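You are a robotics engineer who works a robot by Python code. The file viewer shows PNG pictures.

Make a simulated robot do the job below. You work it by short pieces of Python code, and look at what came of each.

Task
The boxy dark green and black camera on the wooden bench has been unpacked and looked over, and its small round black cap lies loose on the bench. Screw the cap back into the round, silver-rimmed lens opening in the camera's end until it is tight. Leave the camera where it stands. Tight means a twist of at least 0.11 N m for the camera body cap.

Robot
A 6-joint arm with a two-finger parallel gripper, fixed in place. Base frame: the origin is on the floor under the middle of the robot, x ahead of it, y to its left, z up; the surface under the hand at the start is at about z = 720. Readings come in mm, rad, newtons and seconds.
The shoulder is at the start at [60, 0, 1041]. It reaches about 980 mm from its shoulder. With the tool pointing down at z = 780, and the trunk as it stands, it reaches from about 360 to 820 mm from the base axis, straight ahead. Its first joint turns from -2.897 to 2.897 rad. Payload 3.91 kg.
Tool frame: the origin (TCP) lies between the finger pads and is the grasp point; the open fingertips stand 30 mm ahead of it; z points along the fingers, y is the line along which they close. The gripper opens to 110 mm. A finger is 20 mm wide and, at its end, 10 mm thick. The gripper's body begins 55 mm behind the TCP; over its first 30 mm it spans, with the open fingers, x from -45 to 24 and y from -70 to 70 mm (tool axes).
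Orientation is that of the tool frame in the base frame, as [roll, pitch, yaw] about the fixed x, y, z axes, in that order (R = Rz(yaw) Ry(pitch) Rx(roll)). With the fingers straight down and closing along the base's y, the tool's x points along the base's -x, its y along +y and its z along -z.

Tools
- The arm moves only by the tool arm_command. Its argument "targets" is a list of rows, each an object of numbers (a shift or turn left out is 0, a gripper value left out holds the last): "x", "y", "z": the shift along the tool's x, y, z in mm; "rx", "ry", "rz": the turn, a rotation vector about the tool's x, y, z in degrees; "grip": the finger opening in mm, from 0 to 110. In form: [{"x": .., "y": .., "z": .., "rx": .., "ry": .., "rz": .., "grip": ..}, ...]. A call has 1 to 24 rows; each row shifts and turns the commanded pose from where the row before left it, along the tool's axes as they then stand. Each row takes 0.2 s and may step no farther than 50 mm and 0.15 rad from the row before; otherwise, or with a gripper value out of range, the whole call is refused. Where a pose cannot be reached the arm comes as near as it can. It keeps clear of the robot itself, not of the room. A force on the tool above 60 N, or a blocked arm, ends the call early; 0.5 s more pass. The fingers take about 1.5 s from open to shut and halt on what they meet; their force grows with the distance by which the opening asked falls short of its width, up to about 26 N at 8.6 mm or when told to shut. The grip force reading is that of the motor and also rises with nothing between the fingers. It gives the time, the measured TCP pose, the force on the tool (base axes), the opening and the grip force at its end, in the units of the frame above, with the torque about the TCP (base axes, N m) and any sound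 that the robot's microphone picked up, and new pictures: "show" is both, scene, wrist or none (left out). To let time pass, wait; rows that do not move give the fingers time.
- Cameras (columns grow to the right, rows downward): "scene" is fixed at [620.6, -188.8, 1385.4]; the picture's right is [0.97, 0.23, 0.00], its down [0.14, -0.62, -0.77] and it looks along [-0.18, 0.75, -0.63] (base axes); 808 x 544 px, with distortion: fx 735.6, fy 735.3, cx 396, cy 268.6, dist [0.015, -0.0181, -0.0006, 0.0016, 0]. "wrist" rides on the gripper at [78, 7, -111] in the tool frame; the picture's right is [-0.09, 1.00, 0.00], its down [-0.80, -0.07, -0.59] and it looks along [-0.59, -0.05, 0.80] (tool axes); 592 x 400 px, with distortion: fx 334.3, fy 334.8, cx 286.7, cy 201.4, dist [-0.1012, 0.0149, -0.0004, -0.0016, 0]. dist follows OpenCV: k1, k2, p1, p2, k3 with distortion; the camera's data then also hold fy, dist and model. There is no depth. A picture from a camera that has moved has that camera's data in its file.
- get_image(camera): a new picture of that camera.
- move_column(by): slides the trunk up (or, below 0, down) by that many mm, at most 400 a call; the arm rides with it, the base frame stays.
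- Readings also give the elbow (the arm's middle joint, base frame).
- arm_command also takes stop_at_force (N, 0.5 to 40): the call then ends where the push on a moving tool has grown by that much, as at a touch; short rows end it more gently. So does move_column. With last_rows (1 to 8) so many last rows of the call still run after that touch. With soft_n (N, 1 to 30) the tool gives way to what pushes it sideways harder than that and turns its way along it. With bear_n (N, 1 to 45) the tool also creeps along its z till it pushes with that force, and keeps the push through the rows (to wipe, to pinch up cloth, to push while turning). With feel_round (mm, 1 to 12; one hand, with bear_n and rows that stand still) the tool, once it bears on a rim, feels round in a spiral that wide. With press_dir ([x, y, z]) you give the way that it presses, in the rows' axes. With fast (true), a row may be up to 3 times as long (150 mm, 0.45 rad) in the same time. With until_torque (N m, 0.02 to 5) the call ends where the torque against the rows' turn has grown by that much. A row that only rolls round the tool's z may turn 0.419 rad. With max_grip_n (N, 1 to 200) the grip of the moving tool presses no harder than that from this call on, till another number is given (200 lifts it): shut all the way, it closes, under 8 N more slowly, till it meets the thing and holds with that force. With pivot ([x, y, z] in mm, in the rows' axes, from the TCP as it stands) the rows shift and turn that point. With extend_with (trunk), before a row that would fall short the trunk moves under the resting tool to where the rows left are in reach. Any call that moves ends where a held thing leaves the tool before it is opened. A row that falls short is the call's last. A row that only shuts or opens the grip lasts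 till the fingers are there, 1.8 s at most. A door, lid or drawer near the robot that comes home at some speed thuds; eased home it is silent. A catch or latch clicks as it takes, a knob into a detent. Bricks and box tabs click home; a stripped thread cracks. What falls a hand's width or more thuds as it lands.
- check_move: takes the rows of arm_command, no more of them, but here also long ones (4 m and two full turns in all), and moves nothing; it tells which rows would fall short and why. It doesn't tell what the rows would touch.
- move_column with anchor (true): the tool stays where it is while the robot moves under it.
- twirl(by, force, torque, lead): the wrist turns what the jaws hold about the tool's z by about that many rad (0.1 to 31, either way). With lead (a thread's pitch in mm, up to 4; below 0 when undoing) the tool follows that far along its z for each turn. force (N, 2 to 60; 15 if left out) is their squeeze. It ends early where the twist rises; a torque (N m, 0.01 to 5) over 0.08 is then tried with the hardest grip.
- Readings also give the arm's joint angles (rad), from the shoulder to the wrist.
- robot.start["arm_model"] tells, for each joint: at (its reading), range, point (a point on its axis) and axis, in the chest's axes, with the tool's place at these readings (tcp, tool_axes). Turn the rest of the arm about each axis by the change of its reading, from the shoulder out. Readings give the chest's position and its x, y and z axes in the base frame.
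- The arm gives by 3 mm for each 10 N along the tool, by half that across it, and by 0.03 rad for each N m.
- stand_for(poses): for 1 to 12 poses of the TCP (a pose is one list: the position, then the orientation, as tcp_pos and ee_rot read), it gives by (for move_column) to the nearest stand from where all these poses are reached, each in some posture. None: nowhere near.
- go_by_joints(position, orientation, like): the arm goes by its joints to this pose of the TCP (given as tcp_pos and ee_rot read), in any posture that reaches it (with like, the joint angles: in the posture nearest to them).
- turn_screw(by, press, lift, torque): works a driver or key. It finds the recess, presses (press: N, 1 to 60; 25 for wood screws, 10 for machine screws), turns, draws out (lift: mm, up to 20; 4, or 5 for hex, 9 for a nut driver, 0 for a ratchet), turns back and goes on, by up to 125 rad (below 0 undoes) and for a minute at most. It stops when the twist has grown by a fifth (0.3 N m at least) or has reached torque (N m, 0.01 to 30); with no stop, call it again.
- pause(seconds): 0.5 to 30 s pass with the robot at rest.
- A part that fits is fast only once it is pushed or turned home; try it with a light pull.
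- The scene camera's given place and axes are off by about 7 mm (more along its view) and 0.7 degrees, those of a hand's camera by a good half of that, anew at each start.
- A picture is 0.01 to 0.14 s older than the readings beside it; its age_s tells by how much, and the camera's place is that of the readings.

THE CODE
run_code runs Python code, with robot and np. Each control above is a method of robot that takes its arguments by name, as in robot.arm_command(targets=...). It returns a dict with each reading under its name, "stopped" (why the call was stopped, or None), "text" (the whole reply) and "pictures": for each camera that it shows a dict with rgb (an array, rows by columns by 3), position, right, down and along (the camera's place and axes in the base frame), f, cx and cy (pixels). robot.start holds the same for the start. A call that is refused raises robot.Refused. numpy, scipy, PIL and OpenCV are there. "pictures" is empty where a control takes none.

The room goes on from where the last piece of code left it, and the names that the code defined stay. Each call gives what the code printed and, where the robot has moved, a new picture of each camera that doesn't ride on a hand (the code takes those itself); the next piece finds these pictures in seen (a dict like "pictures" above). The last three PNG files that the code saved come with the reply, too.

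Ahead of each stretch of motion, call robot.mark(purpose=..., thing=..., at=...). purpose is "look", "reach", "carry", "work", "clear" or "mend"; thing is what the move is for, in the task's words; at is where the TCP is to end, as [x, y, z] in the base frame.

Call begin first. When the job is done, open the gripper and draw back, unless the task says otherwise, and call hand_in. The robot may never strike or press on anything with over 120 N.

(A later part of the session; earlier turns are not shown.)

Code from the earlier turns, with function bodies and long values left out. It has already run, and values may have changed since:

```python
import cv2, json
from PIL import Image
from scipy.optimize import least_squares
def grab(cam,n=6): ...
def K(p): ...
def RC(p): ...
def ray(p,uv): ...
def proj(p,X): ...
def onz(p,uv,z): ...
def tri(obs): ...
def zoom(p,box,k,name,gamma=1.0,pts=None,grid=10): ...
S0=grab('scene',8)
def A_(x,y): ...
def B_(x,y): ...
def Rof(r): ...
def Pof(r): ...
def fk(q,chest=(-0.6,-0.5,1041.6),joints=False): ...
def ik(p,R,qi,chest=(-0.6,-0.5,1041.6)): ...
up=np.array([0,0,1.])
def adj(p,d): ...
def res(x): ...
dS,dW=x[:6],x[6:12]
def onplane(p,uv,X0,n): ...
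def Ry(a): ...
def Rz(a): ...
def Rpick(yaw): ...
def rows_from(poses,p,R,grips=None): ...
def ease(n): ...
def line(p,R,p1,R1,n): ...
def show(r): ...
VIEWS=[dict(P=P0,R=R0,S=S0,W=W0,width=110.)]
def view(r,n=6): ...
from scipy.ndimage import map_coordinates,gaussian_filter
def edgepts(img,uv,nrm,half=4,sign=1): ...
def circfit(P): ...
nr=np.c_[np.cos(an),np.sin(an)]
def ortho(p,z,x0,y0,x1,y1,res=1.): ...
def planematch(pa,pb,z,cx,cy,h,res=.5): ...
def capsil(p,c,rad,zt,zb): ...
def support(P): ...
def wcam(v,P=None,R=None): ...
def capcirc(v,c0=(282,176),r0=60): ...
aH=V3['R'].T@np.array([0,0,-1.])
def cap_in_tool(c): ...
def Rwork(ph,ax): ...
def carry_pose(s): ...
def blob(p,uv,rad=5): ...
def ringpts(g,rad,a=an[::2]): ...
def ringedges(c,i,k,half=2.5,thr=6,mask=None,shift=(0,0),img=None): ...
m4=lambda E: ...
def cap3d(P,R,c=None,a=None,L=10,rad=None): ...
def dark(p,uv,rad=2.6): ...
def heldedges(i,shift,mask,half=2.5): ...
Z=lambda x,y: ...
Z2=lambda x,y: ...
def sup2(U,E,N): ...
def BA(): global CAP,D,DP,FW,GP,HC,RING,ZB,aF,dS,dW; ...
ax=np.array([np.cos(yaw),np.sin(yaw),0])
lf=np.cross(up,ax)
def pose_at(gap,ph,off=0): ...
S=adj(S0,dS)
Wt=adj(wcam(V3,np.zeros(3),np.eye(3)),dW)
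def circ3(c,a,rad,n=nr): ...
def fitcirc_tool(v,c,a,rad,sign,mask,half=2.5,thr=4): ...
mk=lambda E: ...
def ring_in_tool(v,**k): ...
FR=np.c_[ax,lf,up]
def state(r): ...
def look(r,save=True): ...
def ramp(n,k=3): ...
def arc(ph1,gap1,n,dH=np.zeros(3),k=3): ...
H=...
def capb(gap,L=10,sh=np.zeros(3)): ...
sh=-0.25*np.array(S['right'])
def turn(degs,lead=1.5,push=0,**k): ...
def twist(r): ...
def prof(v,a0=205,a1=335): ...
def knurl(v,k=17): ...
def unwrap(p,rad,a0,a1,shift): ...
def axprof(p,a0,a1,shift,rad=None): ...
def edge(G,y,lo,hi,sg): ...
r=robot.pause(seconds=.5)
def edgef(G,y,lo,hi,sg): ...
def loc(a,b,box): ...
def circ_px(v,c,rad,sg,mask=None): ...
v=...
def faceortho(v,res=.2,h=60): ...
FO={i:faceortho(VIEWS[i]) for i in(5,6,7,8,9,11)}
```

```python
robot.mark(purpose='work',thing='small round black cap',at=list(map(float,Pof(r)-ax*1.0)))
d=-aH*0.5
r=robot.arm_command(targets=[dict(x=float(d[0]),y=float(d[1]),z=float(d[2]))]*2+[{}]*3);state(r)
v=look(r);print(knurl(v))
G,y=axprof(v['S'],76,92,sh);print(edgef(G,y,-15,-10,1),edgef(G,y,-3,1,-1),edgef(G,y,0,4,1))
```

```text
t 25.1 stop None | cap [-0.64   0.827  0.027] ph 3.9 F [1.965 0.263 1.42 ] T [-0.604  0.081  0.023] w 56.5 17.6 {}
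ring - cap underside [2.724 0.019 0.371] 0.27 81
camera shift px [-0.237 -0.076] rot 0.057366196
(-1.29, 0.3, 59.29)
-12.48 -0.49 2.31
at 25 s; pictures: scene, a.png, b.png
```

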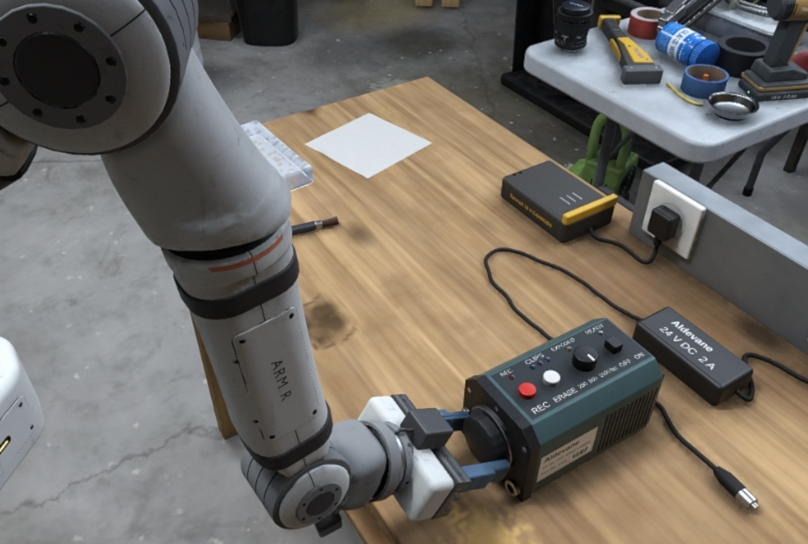

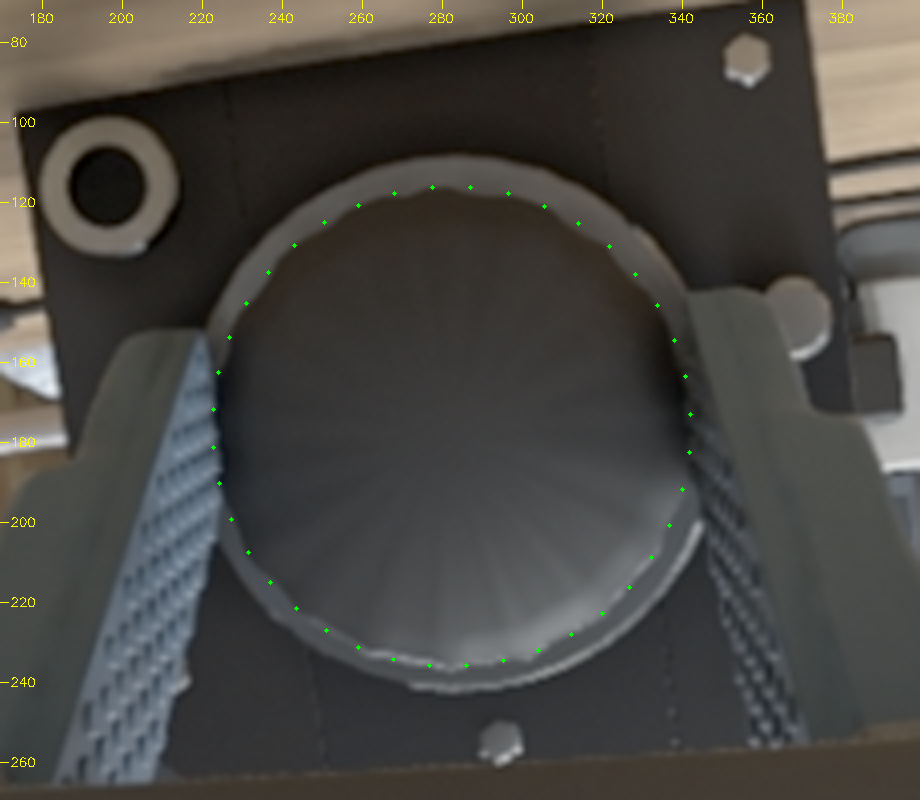

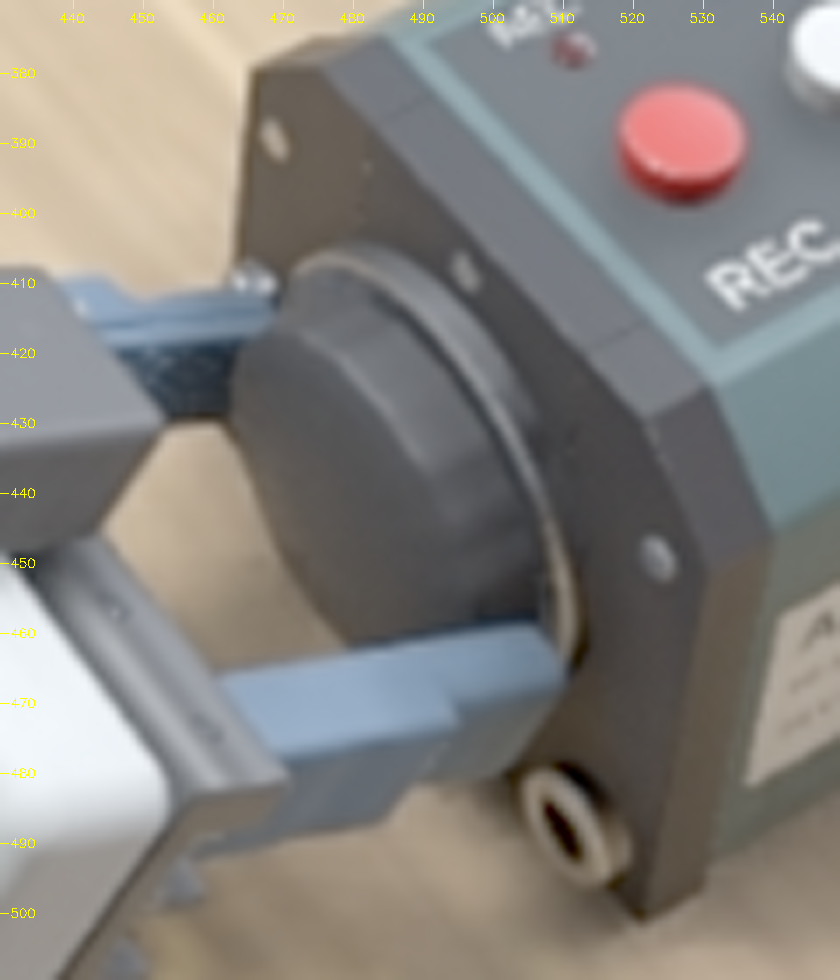

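```python
P,R=Pof(r),Rof(r);pe=P-ax*70+up*45
rows=rows_from(line(P,R,pe,R,8),P,R,[None,90]+[None]*6)
print(robot.check_move(targets=rows)['text'])
robot.mark(purpose='clear',thing='small round black cap',at=list(map(float,pe)))
r=robot.arm_command(targets=[{'grip':67}]);state(r)
if r['width']>62:
    r=robot.arm_command(targets=rows);state(r);print(r['text'])
v=view(r,10)
G,y=axprof(v['S'],76,92,sh);print(edgef(G,y,-15,-10,1),edgef(G,y,-3,1,-1),edgef(G,y,-3,1,1),y[160:270:5].round())
print([loc(S0,v['S'],b) for b in((515,378,540,402),(535,425,600,485),(590,315,660,380))])
zoom(v['W'],(130,0,440,260),3,'a.png',0.6,grid=50)
zoom(v['S'],(440,300,680,520),5,'b.png',0.55,grid=20)
Image.fromarray(unwrap(v['S'],CAP[2],0,360,sh)).save('c.png')
```

```text
every row is in reach
t 26.2 stop None | cap [-2.268  1.796 -0.354] ph 4.8 F [ 0.856 -0.145  0.56 ] T [-0.013  0.011  0.015] w 66.7 0.1 {}
t 28.2 stop None | cap [-72.198   1.034  43.948] ph 4.9 F [-0.571  1.129 -0.2  ] T [ 0.025 -0.018 -0.046] w 89.8 0.1 {}
time: 28.2
tcp_pos: [522.3, 212.8, 823.5]
ee_rot: [2.973, 1.041, -2.508]
wrist_force: [-1.2, 0.4, -0.2]
wrist_torque: [0.03, 0.02, -0.01]
width: 89.8
gripper_force: 0.1
joint angles: [-0.232, 0.791, 0.0, 2.342, -0.597, -1.04, 0.103]
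elbow: [362.3, 71.3, 1296.8]
joints allow a turn about the tool's z of: [2.793, -2.967]
trunk travel left (down, up): [-466.0, 144.0]
chest position: [-0.6, -0.5, 1041.6]
chest axes: [[1.0, 0.0, -0.0001], [0.0, 1.0, -0.0001], [0.0001, 0.0001, 1.0]]
-12.45 -0.46 1.65 [55. 54. 53. 53. 53. 53. 53. 53. 52. 49. 44. 35. 26. 20. 19. 26. 42. 62.
 79. 88. 88. 85.]
[array([-0.322,  0.064], dtype=float32), array([-0.277,  0.064], dtype=float32), array([-0.191,  0.054], dtype=float32)]
at 28 s; pictures: scene, a.png, b.png, c.png
```

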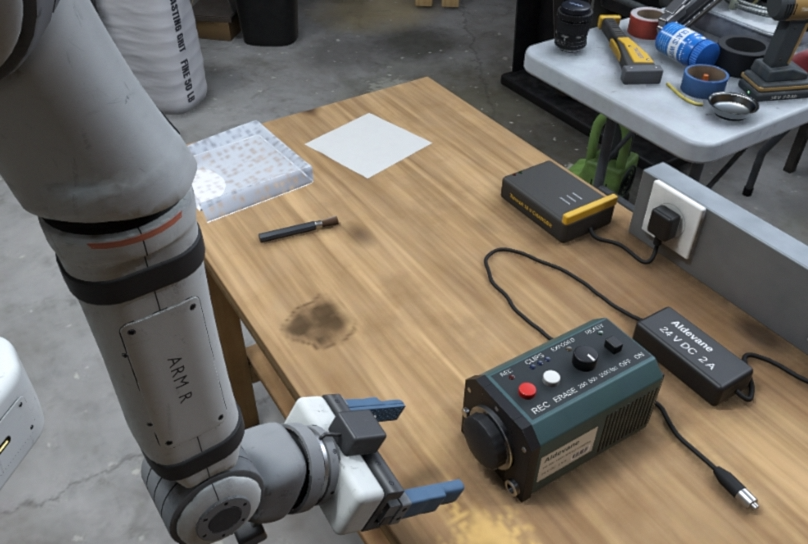

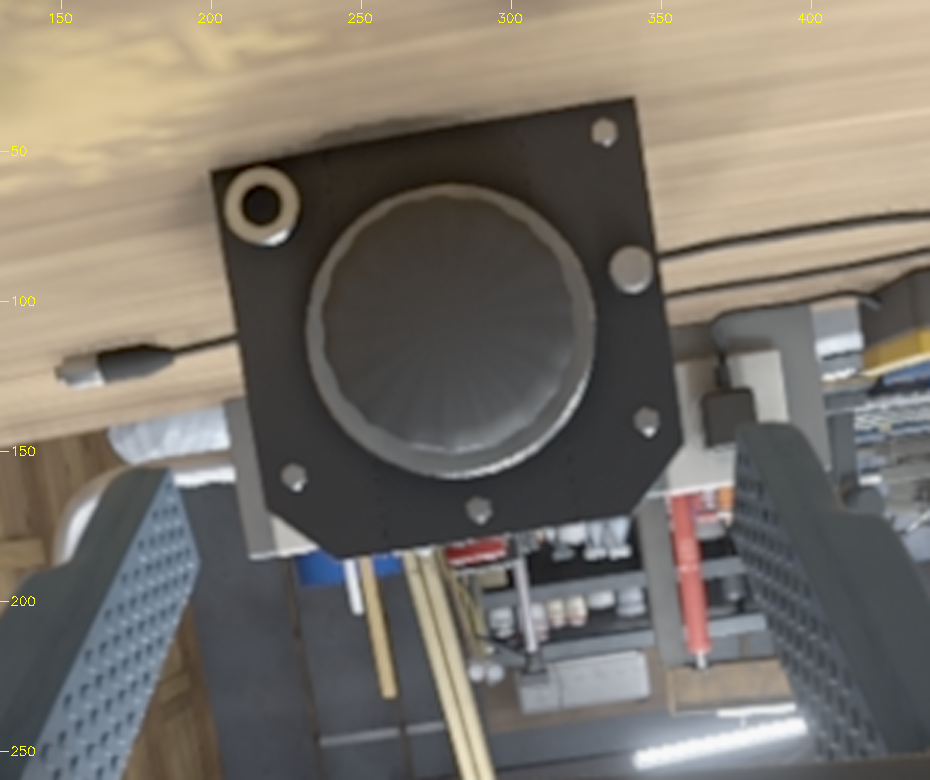

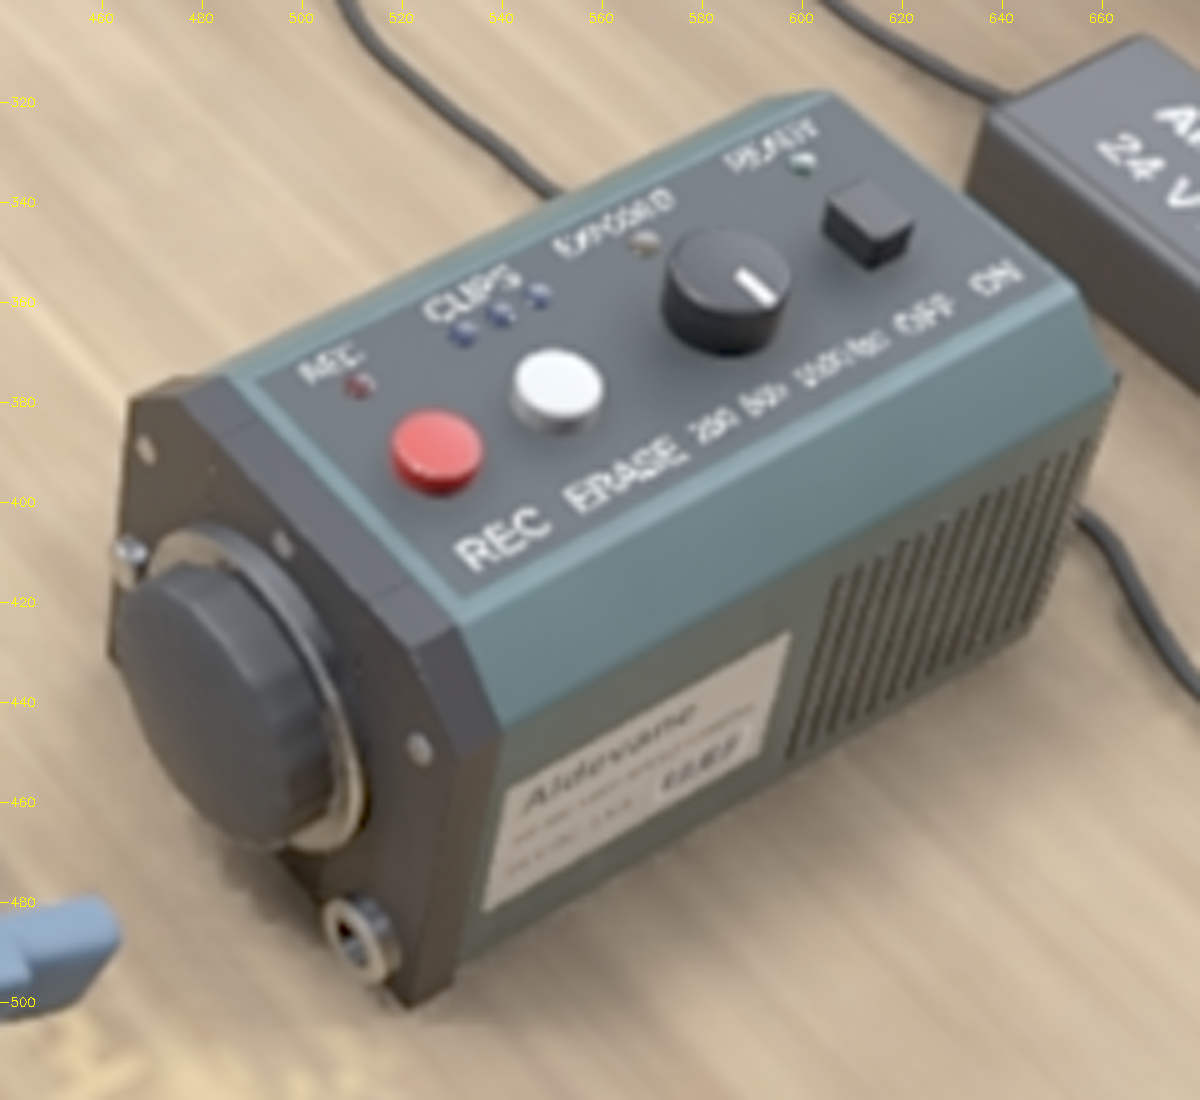

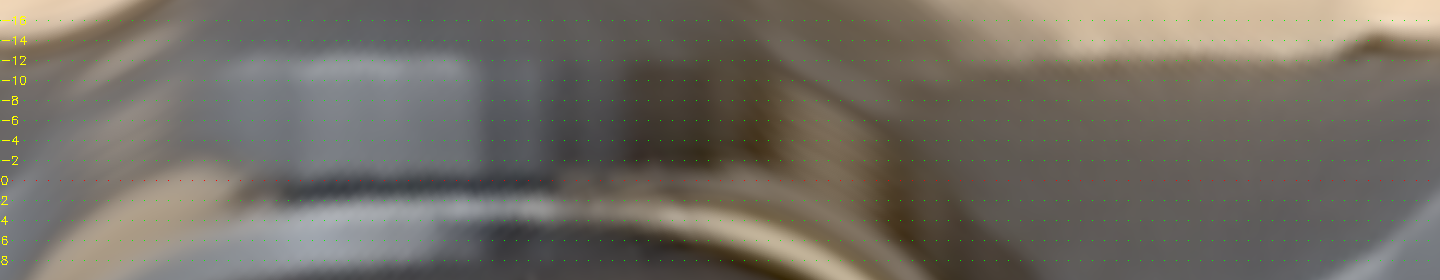

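Request:
hand_in()

```text
Handed in.
```

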